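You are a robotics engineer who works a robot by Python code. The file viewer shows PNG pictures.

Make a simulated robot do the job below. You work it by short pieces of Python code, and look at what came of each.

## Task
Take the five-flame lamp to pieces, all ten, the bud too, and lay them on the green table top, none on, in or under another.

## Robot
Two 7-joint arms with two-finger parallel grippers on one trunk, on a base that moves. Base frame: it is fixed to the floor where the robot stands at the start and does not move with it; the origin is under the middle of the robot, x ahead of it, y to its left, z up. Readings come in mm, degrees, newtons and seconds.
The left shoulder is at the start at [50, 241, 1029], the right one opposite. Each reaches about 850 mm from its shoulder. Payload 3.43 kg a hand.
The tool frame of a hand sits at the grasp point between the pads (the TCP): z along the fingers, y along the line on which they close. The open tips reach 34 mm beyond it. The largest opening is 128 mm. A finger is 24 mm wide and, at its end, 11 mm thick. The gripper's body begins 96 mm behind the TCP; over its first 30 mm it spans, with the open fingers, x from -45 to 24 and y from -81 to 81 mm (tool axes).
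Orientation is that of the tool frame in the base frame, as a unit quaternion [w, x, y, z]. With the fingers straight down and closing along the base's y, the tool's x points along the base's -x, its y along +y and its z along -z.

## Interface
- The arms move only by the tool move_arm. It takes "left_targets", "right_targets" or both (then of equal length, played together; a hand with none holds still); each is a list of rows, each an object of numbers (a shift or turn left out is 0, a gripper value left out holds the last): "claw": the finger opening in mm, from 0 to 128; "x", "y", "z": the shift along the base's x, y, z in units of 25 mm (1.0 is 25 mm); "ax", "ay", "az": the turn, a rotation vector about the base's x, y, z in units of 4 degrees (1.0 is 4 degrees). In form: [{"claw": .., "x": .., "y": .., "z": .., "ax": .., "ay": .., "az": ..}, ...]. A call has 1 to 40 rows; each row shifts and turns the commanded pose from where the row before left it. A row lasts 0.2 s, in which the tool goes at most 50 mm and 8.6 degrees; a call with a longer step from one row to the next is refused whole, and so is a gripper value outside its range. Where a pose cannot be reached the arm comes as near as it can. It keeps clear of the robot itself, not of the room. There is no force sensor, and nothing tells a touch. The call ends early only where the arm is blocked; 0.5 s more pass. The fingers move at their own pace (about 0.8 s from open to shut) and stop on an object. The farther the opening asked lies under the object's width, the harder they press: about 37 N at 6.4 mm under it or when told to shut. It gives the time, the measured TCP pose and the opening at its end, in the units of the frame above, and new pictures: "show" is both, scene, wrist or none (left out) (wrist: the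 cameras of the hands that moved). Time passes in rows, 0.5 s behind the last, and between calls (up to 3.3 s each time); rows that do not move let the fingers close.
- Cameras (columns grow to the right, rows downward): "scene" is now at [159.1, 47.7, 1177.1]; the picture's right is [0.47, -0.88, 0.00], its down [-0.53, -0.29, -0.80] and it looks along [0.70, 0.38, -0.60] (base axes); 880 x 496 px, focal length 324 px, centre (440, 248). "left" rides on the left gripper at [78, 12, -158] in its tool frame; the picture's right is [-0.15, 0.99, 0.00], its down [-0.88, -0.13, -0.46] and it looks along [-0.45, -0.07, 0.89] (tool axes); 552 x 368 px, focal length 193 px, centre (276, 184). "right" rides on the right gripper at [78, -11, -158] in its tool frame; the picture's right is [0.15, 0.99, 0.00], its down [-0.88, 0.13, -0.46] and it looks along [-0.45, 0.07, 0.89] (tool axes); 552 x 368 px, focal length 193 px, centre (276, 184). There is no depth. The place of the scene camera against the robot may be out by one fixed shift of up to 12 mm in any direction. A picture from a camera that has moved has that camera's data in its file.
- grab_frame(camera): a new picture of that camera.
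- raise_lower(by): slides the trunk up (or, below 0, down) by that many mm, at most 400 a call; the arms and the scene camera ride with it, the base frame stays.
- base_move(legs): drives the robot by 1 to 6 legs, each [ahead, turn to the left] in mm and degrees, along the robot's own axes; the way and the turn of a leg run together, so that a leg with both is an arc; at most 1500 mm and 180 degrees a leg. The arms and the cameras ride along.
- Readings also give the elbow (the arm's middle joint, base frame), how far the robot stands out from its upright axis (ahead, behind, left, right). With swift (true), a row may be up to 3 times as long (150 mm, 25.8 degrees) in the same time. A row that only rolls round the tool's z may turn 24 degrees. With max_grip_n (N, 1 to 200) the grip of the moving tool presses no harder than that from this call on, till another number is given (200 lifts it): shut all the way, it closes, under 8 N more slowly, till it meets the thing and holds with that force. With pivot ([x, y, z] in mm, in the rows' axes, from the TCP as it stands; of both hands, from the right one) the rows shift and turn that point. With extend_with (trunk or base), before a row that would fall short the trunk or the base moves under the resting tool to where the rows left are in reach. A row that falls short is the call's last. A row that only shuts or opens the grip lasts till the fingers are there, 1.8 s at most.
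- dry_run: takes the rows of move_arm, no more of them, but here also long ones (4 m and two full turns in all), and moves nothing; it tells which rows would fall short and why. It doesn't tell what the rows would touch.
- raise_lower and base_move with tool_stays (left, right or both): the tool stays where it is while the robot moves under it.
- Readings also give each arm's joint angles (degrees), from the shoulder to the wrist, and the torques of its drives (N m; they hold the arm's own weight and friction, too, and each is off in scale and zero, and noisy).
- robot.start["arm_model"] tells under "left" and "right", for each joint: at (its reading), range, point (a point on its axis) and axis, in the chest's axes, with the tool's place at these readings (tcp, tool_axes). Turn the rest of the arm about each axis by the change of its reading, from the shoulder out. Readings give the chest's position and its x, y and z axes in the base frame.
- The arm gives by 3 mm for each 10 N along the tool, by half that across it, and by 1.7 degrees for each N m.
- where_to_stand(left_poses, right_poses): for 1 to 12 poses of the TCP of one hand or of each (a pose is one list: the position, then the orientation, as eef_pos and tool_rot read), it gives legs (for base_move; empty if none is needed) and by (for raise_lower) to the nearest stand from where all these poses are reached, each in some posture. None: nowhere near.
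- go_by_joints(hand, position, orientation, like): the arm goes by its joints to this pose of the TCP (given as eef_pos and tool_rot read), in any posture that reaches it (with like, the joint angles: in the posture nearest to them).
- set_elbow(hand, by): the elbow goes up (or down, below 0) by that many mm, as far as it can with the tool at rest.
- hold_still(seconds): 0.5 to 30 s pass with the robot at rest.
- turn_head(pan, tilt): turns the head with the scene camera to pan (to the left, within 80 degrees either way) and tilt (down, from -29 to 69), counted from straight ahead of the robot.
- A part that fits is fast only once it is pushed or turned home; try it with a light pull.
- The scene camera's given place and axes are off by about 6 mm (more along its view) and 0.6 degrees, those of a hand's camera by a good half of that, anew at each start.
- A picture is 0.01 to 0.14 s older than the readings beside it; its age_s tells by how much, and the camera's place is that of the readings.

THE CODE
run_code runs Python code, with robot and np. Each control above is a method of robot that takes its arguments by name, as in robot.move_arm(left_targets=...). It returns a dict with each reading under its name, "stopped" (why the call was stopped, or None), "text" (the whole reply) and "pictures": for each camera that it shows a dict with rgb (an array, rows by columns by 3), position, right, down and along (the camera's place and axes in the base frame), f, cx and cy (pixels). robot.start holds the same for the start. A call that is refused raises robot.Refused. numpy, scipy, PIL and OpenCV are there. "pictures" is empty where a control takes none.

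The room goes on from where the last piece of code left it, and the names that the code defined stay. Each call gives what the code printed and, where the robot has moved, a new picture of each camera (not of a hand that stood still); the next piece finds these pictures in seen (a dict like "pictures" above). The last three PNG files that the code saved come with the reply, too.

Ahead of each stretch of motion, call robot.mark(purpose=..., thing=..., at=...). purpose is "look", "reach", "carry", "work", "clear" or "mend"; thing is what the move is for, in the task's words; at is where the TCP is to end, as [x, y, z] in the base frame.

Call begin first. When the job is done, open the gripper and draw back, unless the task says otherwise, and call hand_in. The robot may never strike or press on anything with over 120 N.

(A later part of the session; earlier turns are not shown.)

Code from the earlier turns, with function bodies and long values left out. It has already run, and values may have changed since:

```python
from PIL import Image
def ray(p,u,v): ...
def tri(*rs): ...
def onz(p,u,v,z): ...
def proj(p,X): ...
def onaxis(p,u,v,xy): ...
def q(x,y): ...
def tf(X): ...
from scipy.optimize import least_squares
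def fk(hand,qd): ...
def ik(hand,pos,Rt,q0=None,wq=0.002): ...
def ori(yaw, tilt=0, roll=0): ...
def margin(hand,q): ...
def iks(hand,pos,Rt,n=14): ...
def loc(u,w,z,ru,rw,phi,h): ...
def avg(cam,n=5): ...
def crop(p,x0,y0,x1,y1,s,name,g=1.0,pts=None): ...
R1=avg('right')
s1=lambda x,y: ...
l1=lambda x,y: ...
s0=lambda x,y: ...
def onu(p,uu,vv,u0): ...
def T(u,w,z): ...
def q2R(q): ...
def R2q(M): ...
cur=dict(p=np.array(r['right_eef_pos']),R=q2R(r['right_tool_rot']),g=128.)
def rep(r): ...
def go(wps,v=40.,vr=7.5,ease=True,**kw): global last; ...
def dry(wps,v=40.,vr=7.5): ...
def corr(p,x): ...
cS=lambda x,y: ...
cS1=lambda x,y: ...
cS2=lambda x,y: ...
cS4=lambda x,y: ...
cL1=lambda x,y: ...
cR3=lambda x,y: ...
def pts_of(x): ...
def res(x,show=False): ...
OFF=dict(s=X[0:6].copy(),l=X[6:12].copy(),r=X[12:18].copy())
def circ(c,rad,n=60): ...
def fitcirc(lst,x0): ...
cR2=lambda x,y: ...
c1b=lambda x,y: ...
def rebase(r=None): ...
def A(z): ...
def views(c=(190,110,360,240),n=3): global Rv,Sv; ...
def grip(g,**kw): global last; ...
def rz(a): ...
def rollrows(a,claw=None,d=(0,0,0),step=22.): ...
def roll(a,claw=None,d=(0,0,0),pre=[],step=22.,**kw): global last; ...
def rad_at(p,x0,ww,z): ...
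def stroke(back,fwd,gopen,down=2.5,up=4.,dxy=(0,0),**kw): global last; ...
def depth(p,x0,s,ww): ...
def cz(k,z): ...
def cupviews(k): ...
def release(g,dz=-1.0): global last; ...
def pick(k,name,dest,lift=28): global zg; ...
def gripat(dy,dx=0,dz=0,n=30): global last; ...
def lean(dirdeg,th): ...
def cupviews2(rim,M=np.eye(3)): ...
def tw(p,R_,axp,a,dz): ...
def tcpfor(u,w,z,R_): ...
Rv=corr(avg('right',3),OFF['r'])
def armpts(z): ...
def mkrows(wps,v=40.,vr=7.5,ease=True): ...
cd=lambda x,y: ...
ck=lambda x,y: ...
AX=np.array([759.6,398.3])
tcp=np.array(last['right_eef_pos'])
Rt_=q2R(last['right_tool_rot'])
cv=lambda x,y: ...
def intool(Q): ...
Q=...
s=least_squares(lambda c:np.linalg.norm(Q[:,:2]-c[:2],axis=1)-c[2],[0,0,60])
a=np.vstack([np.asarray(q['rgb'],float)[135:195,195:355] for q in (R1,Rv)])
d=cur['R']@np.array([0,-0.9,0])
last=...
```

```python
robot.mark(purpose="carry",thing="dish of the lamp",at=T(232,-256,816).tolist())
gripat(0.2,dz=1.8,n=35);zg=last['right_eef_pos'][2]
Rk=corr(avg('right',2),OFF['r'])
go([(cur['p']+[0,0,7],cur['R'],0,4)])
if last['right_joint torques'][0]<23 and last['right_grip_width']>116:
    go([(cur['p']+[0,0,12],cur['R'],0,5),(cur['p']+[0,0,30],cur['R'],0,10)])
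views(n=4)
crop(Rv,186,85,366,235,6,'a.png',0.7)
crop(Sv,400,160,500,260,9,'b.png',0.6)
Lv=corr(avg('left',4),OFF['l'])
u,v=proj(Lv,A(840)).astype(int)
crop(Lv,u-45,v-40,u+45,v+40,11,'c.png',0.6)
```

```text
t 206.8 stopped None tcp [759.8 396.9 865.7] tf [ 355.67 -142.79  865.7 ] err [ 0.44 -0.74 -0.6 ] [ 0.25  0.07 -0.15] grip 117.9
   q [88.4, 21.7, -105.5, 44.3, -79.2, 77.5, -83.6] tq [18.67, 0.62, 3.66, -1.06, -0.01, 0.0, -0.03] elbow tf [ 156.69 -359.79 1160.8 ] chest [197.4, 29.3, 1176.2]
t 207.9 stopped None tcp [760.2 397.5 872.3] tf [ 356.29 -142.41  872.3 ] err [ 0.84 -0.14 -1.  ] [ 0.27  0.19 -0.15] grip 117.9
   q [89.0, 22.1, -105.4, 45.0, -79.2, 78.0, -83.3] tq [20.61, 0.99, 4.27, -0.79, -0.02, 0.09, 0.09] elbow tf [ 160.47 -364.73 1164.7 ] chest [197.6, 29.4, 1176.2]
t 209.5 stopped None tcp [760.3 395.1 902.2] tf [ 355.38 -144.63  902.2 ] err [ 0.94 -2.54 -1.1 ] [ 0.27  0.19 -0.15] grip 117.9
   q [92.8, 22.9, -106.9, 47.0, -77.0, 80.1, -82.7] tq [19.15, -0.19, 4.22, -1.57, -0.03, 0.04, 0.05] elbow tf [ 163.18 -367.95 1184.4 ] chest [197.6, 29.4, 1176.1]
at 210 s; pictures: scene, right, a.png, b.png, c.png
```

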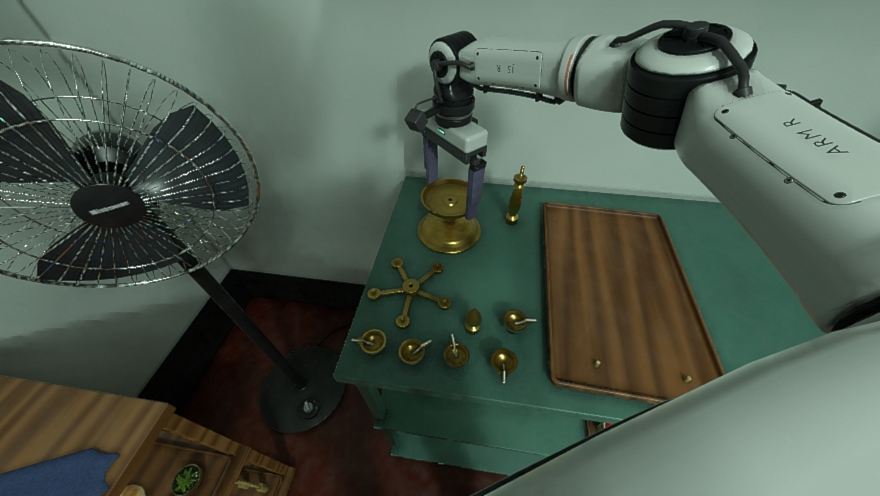

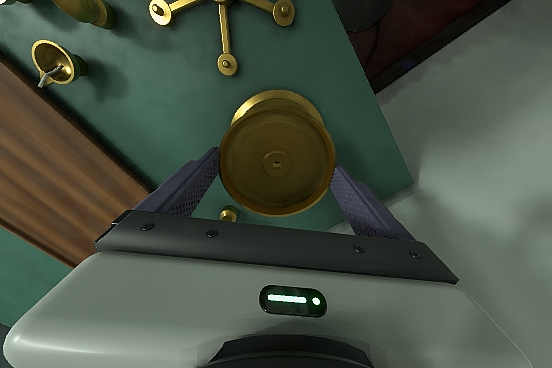

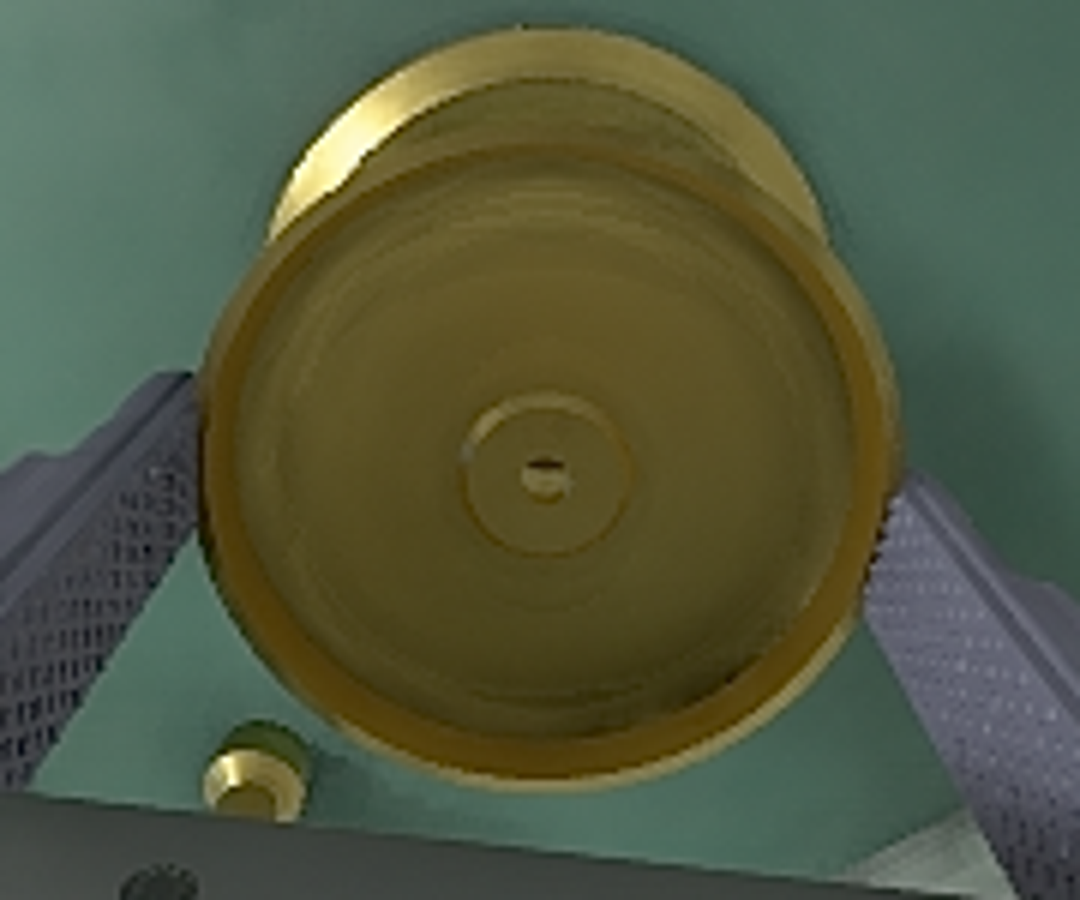

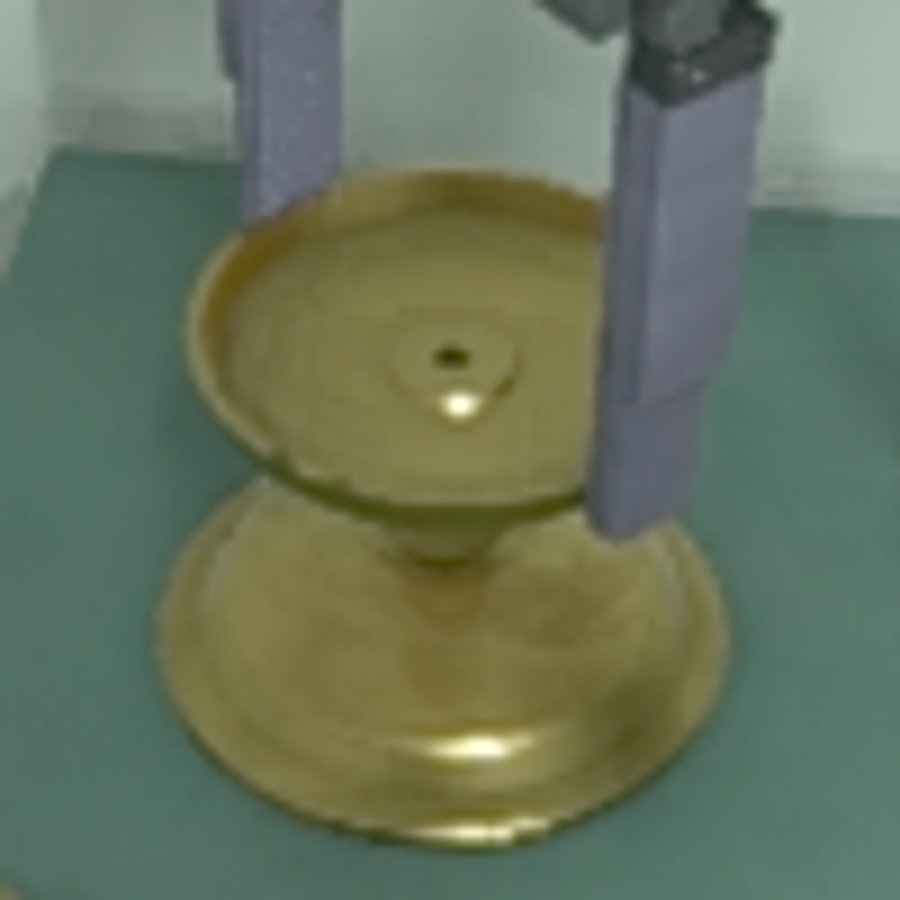

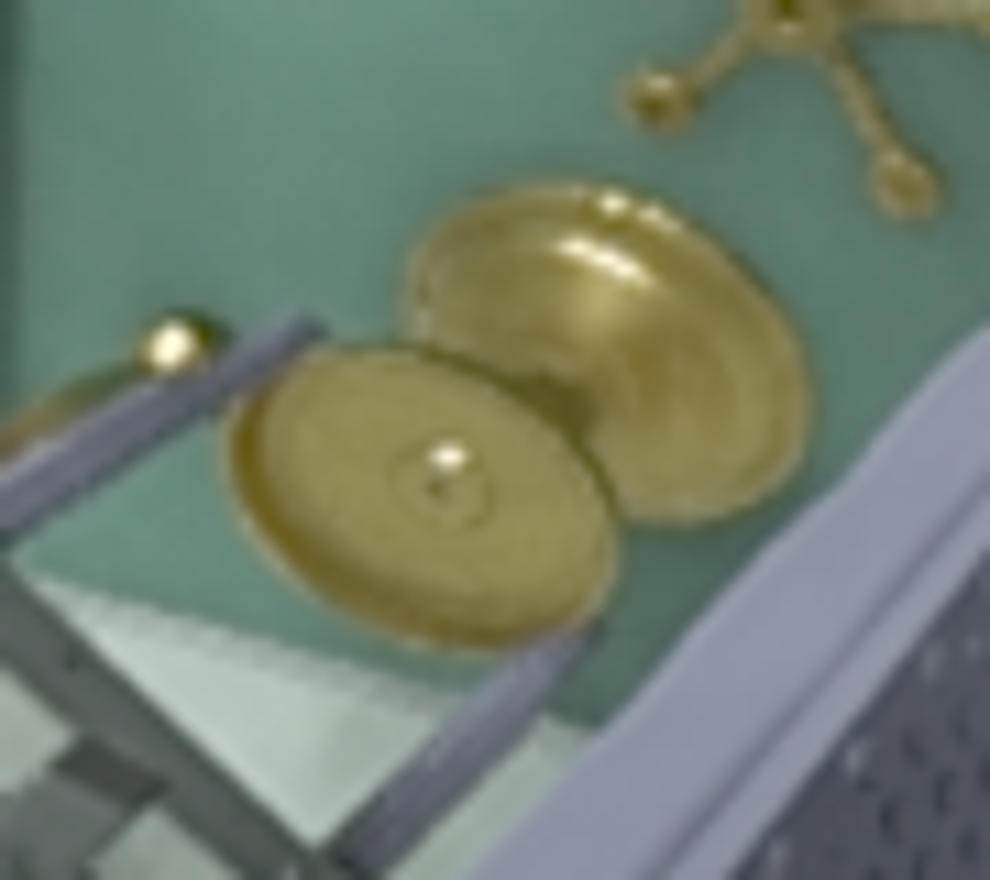

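```python
toc=(Sv['position'][:2]-AX);toc/=np.linalg.norm(toc)
print('foot seat',onaxis(Sv,400+443/9,160+558/9,AX+15*toc)[0])
Rc_=cur['R']
go([(T(300,-195,903),Rc_,0,24),(T(236,-252,880),Rc_,0,24),(T(232,-256,845),Rc_,0,20),(T(232,-256,826),Rc_,0,10),(T(232,-256,817.5),Rc_,0,4)])
views(n=3)
u,v=proj(Sv,last['right_eef_pos']).astype(int)
crop(Sv,u-70,v-55,u+70,v+65,7,'b.png',0.6)
```

```text
foot seat [746.85 390.39 820.13]
t 212.5 stopped None tcp [694.8 241.5 816. ] tf [ 231.69 -256.81  816.  ] err [ 0.05 -0.87 -1.5 ] [ 0.38  0.17 -0.04] grip 117.9
   q [90.9, 51.4, -114.4, 97.6, -92.5, 66.2, -58.7] tq [13.99, -0.01, 5.51, -0.42, -0.08, -0.06, 0.04] elbow tf [ 148.52 -521.14 1175.6 ] chest [197.3, 30.9, 1179.3]
at 212 s; pictures: scene, right, b.png
```

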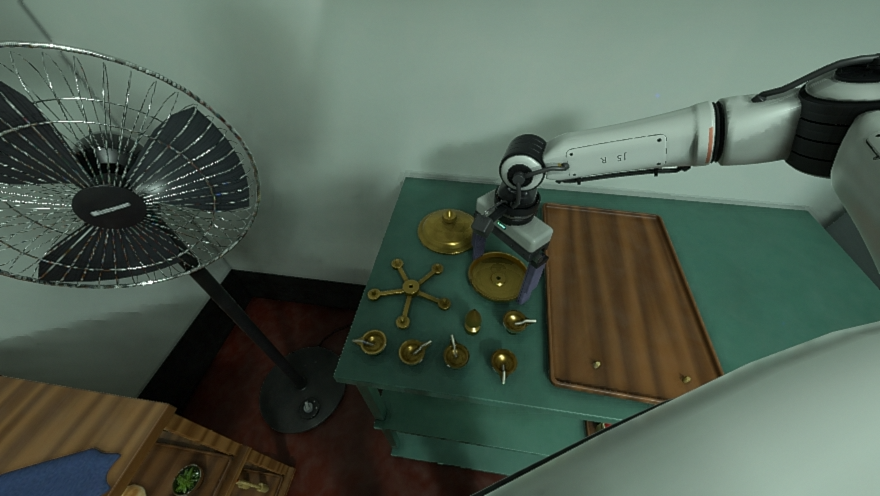

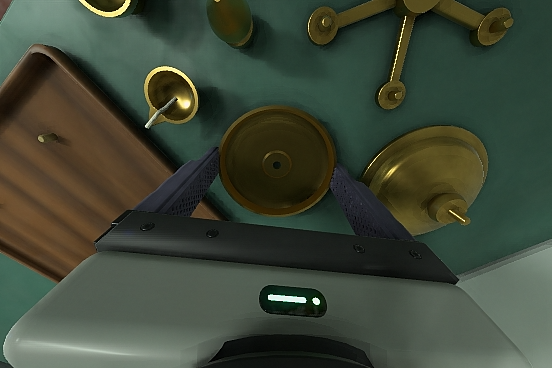

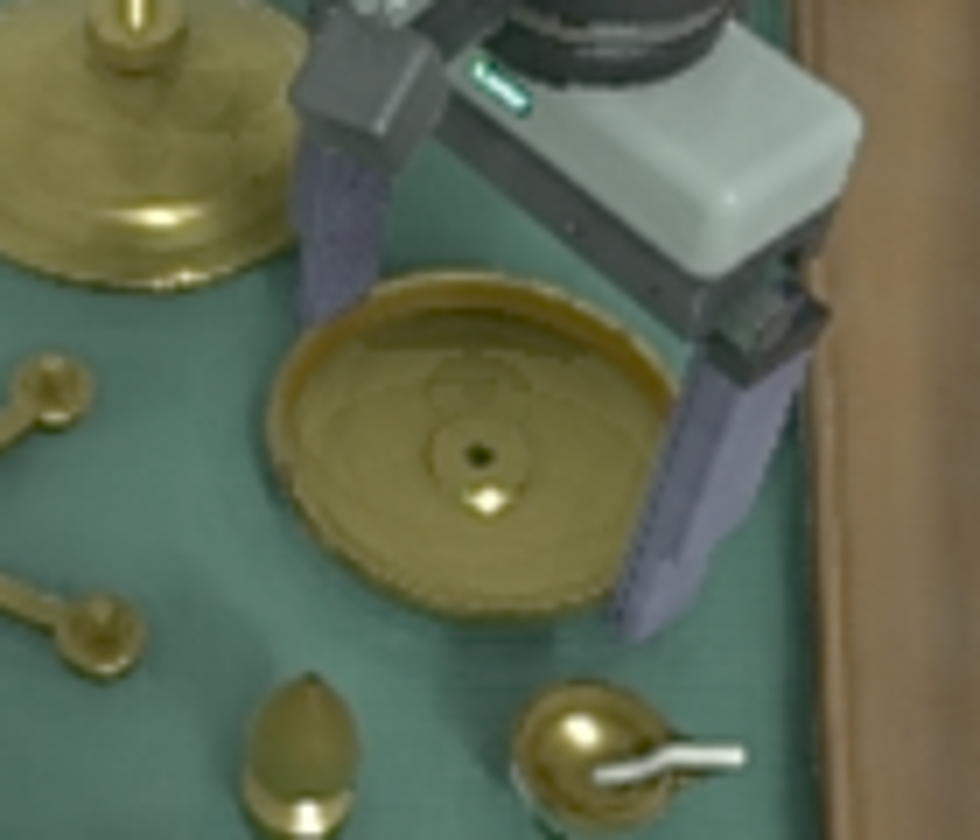

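```python
last=robot.move_arm(right_targets=[dict(z=-1.3/25),dict(z=-1.2/25),dict(z=0)]);cur['p']=cur['p']+[0,0,-2.5];rep(last)
```

```text
t 213.1 stopped None tcp [695.  241.7 814.6] tf [ 231.95 -256.71  814.6 ] err [ 0.25 -0.67 -0.4 ] [ 0.27  0.19 -0.04] grip 117.9
   q [90.8, 51.3, -114.4, 97.5, -92.7, 66.1, -58.6] tq [13.41, -0.04, 5.18, -0.49, 0.04, -0.06, -0.05] elbow tf [ 149.83 -522.84 1171.8 ] chest [197.0, 30.8, 1179.4]
at 213 s; pictures: scene
```

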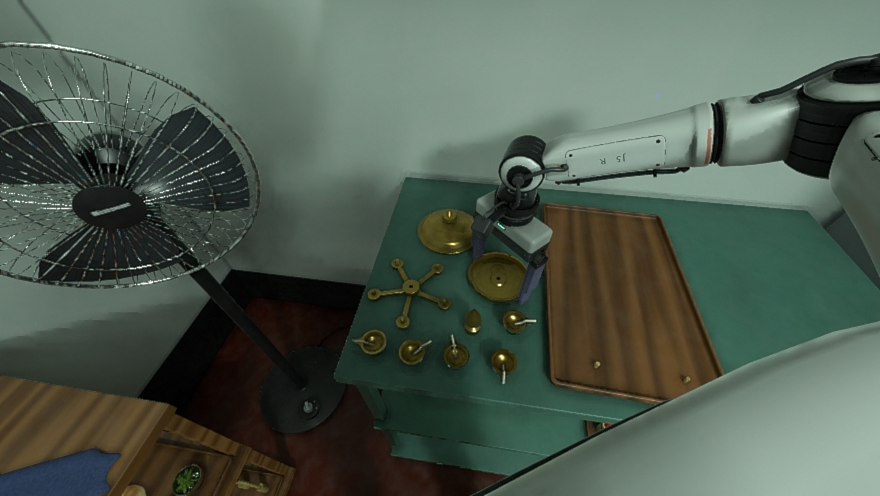

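```python
robot.mark(purpose="clear",thing="dish of the lamp",at=T(190,-370,990).tolist())
release(128,dz=-0.5)
wp=[(cur['p']+[0,0,16],cur['R'],128,8),(cur['p']+[0,0,95],cur['R'],128,32),(T(190,-370,990),cur['R'],128)]
x=dry(wp)
if 'every row is in reach' in x['text']: go(wp)
views(n=4)
crop(Sv,325,150,585,400,4,'b.png',0.65)
Lv=corr(avg('left',4),OFF['l'])
crop(Lv,40,50,220,230,5,'c.png',0.65)
```

```text
t 214.1 stopped None tcp [695.9 242.1 813.5] tf [ 232.94 -256.72  813.5 ] err [ 1.15 -0.27 -1.  ] [ 0.27  0.19 -0.04] grip 128.2
   q [90.6, 51.1, -114.5, 97.3, -92.7, 66.0, -58.7] tq [13.08, 0.77, 4.74, -0.12, -0.04, -0.02, -0.01] elbow tf [ 147.51 -520.46 1169.3 ] chest [197.0, 30.8, 1179.2]
10 every row is in reach
t 216.6 stopped None tcp [703.6 120.7 989.9] tf [ 189.2  -370.23  989.9 ] err [-0.63 -0.55 -0.1 ] [0.49 0.15 0.08] grip 128.2
   q [111.6, 78.9, -104.7, 119.4, -83.2, 93.2, -65.1] tq [8.33, -2.54, 5.17, -1.02, 0.03, 0.12, -0.03] elbow tf [  69.62 -647.21 1206.5 ] chest [196.8, 29.7, 1180.4]
at 217 s; pictures: scene, right, b.png, c.png
```

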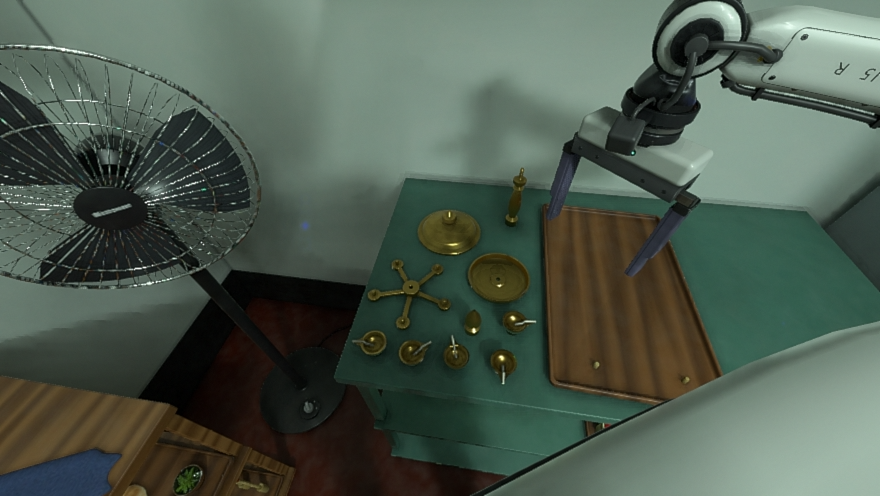

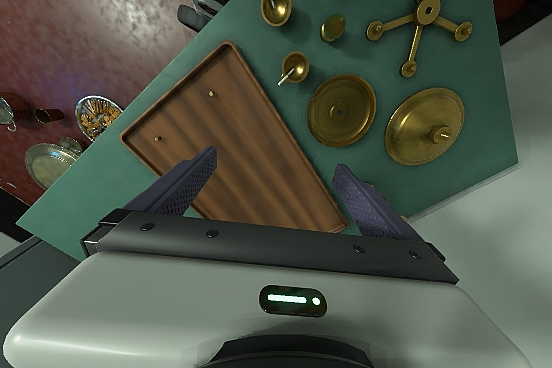

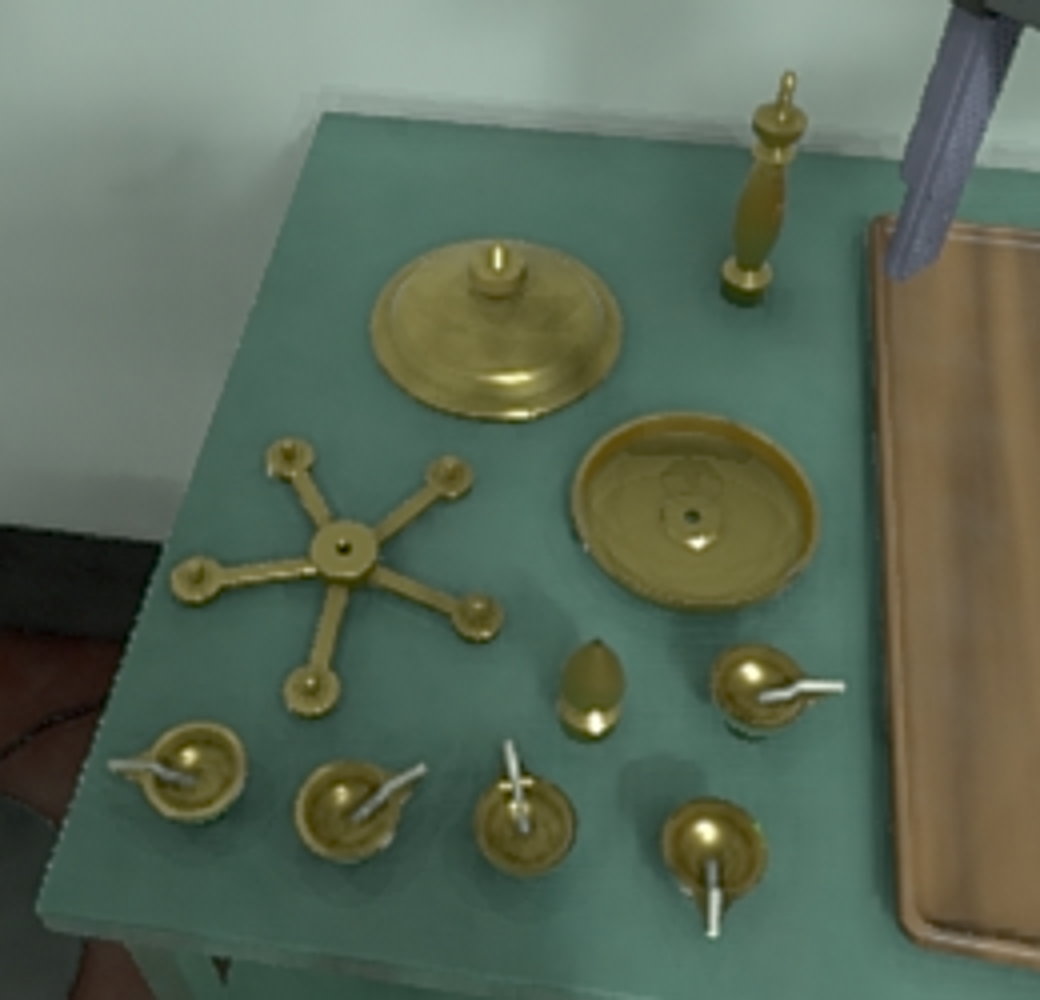

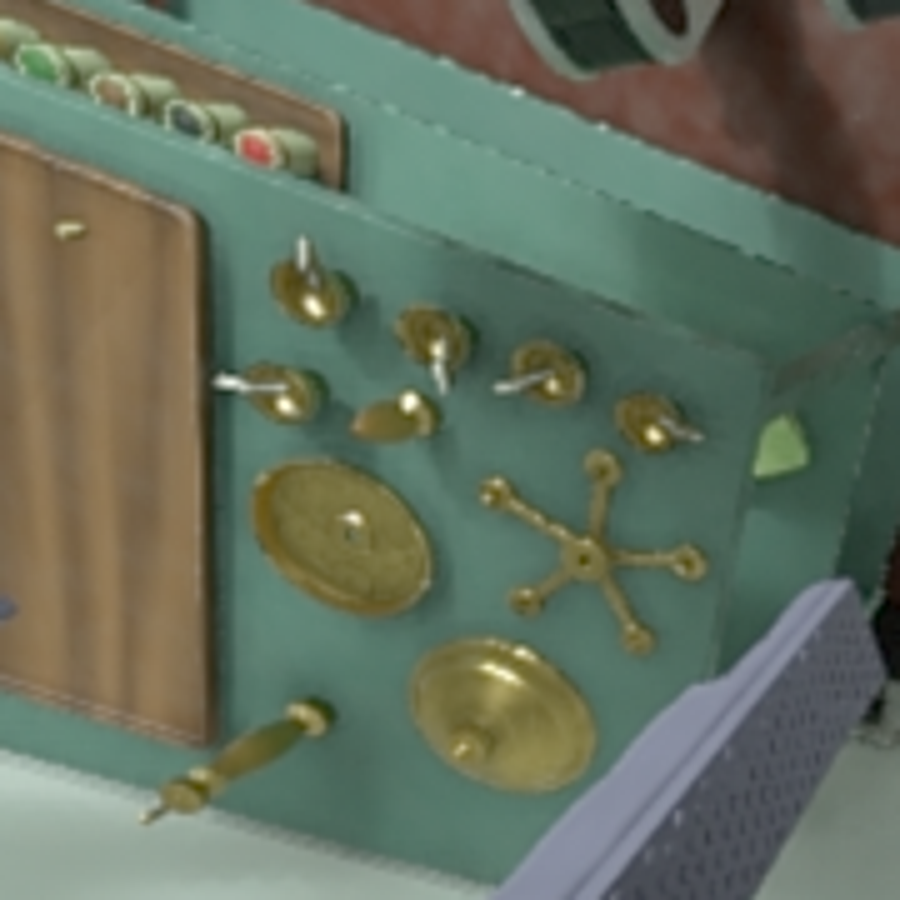

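```python
a0=np.asarray(Sv['rgb'])[160:390,345:545]
robot.hold_still(seconds=2)
Sz=avg('scene',4);a1=np.asarray(Sz['rgb'])[160:390,345:545]
d=np.abs(a1-a0).mean(2);print(d.mean(),d.max(),(d>25).sum())
```

```text
0.7018876811594204 72.66666666666667 17
at 219 s; pictures: scene
```

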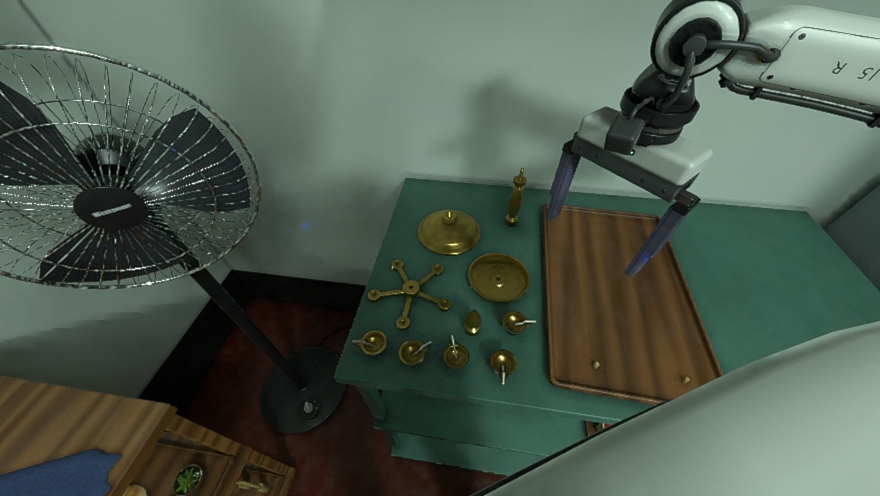

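Request:
hand_in()

```text
Handed in.
```

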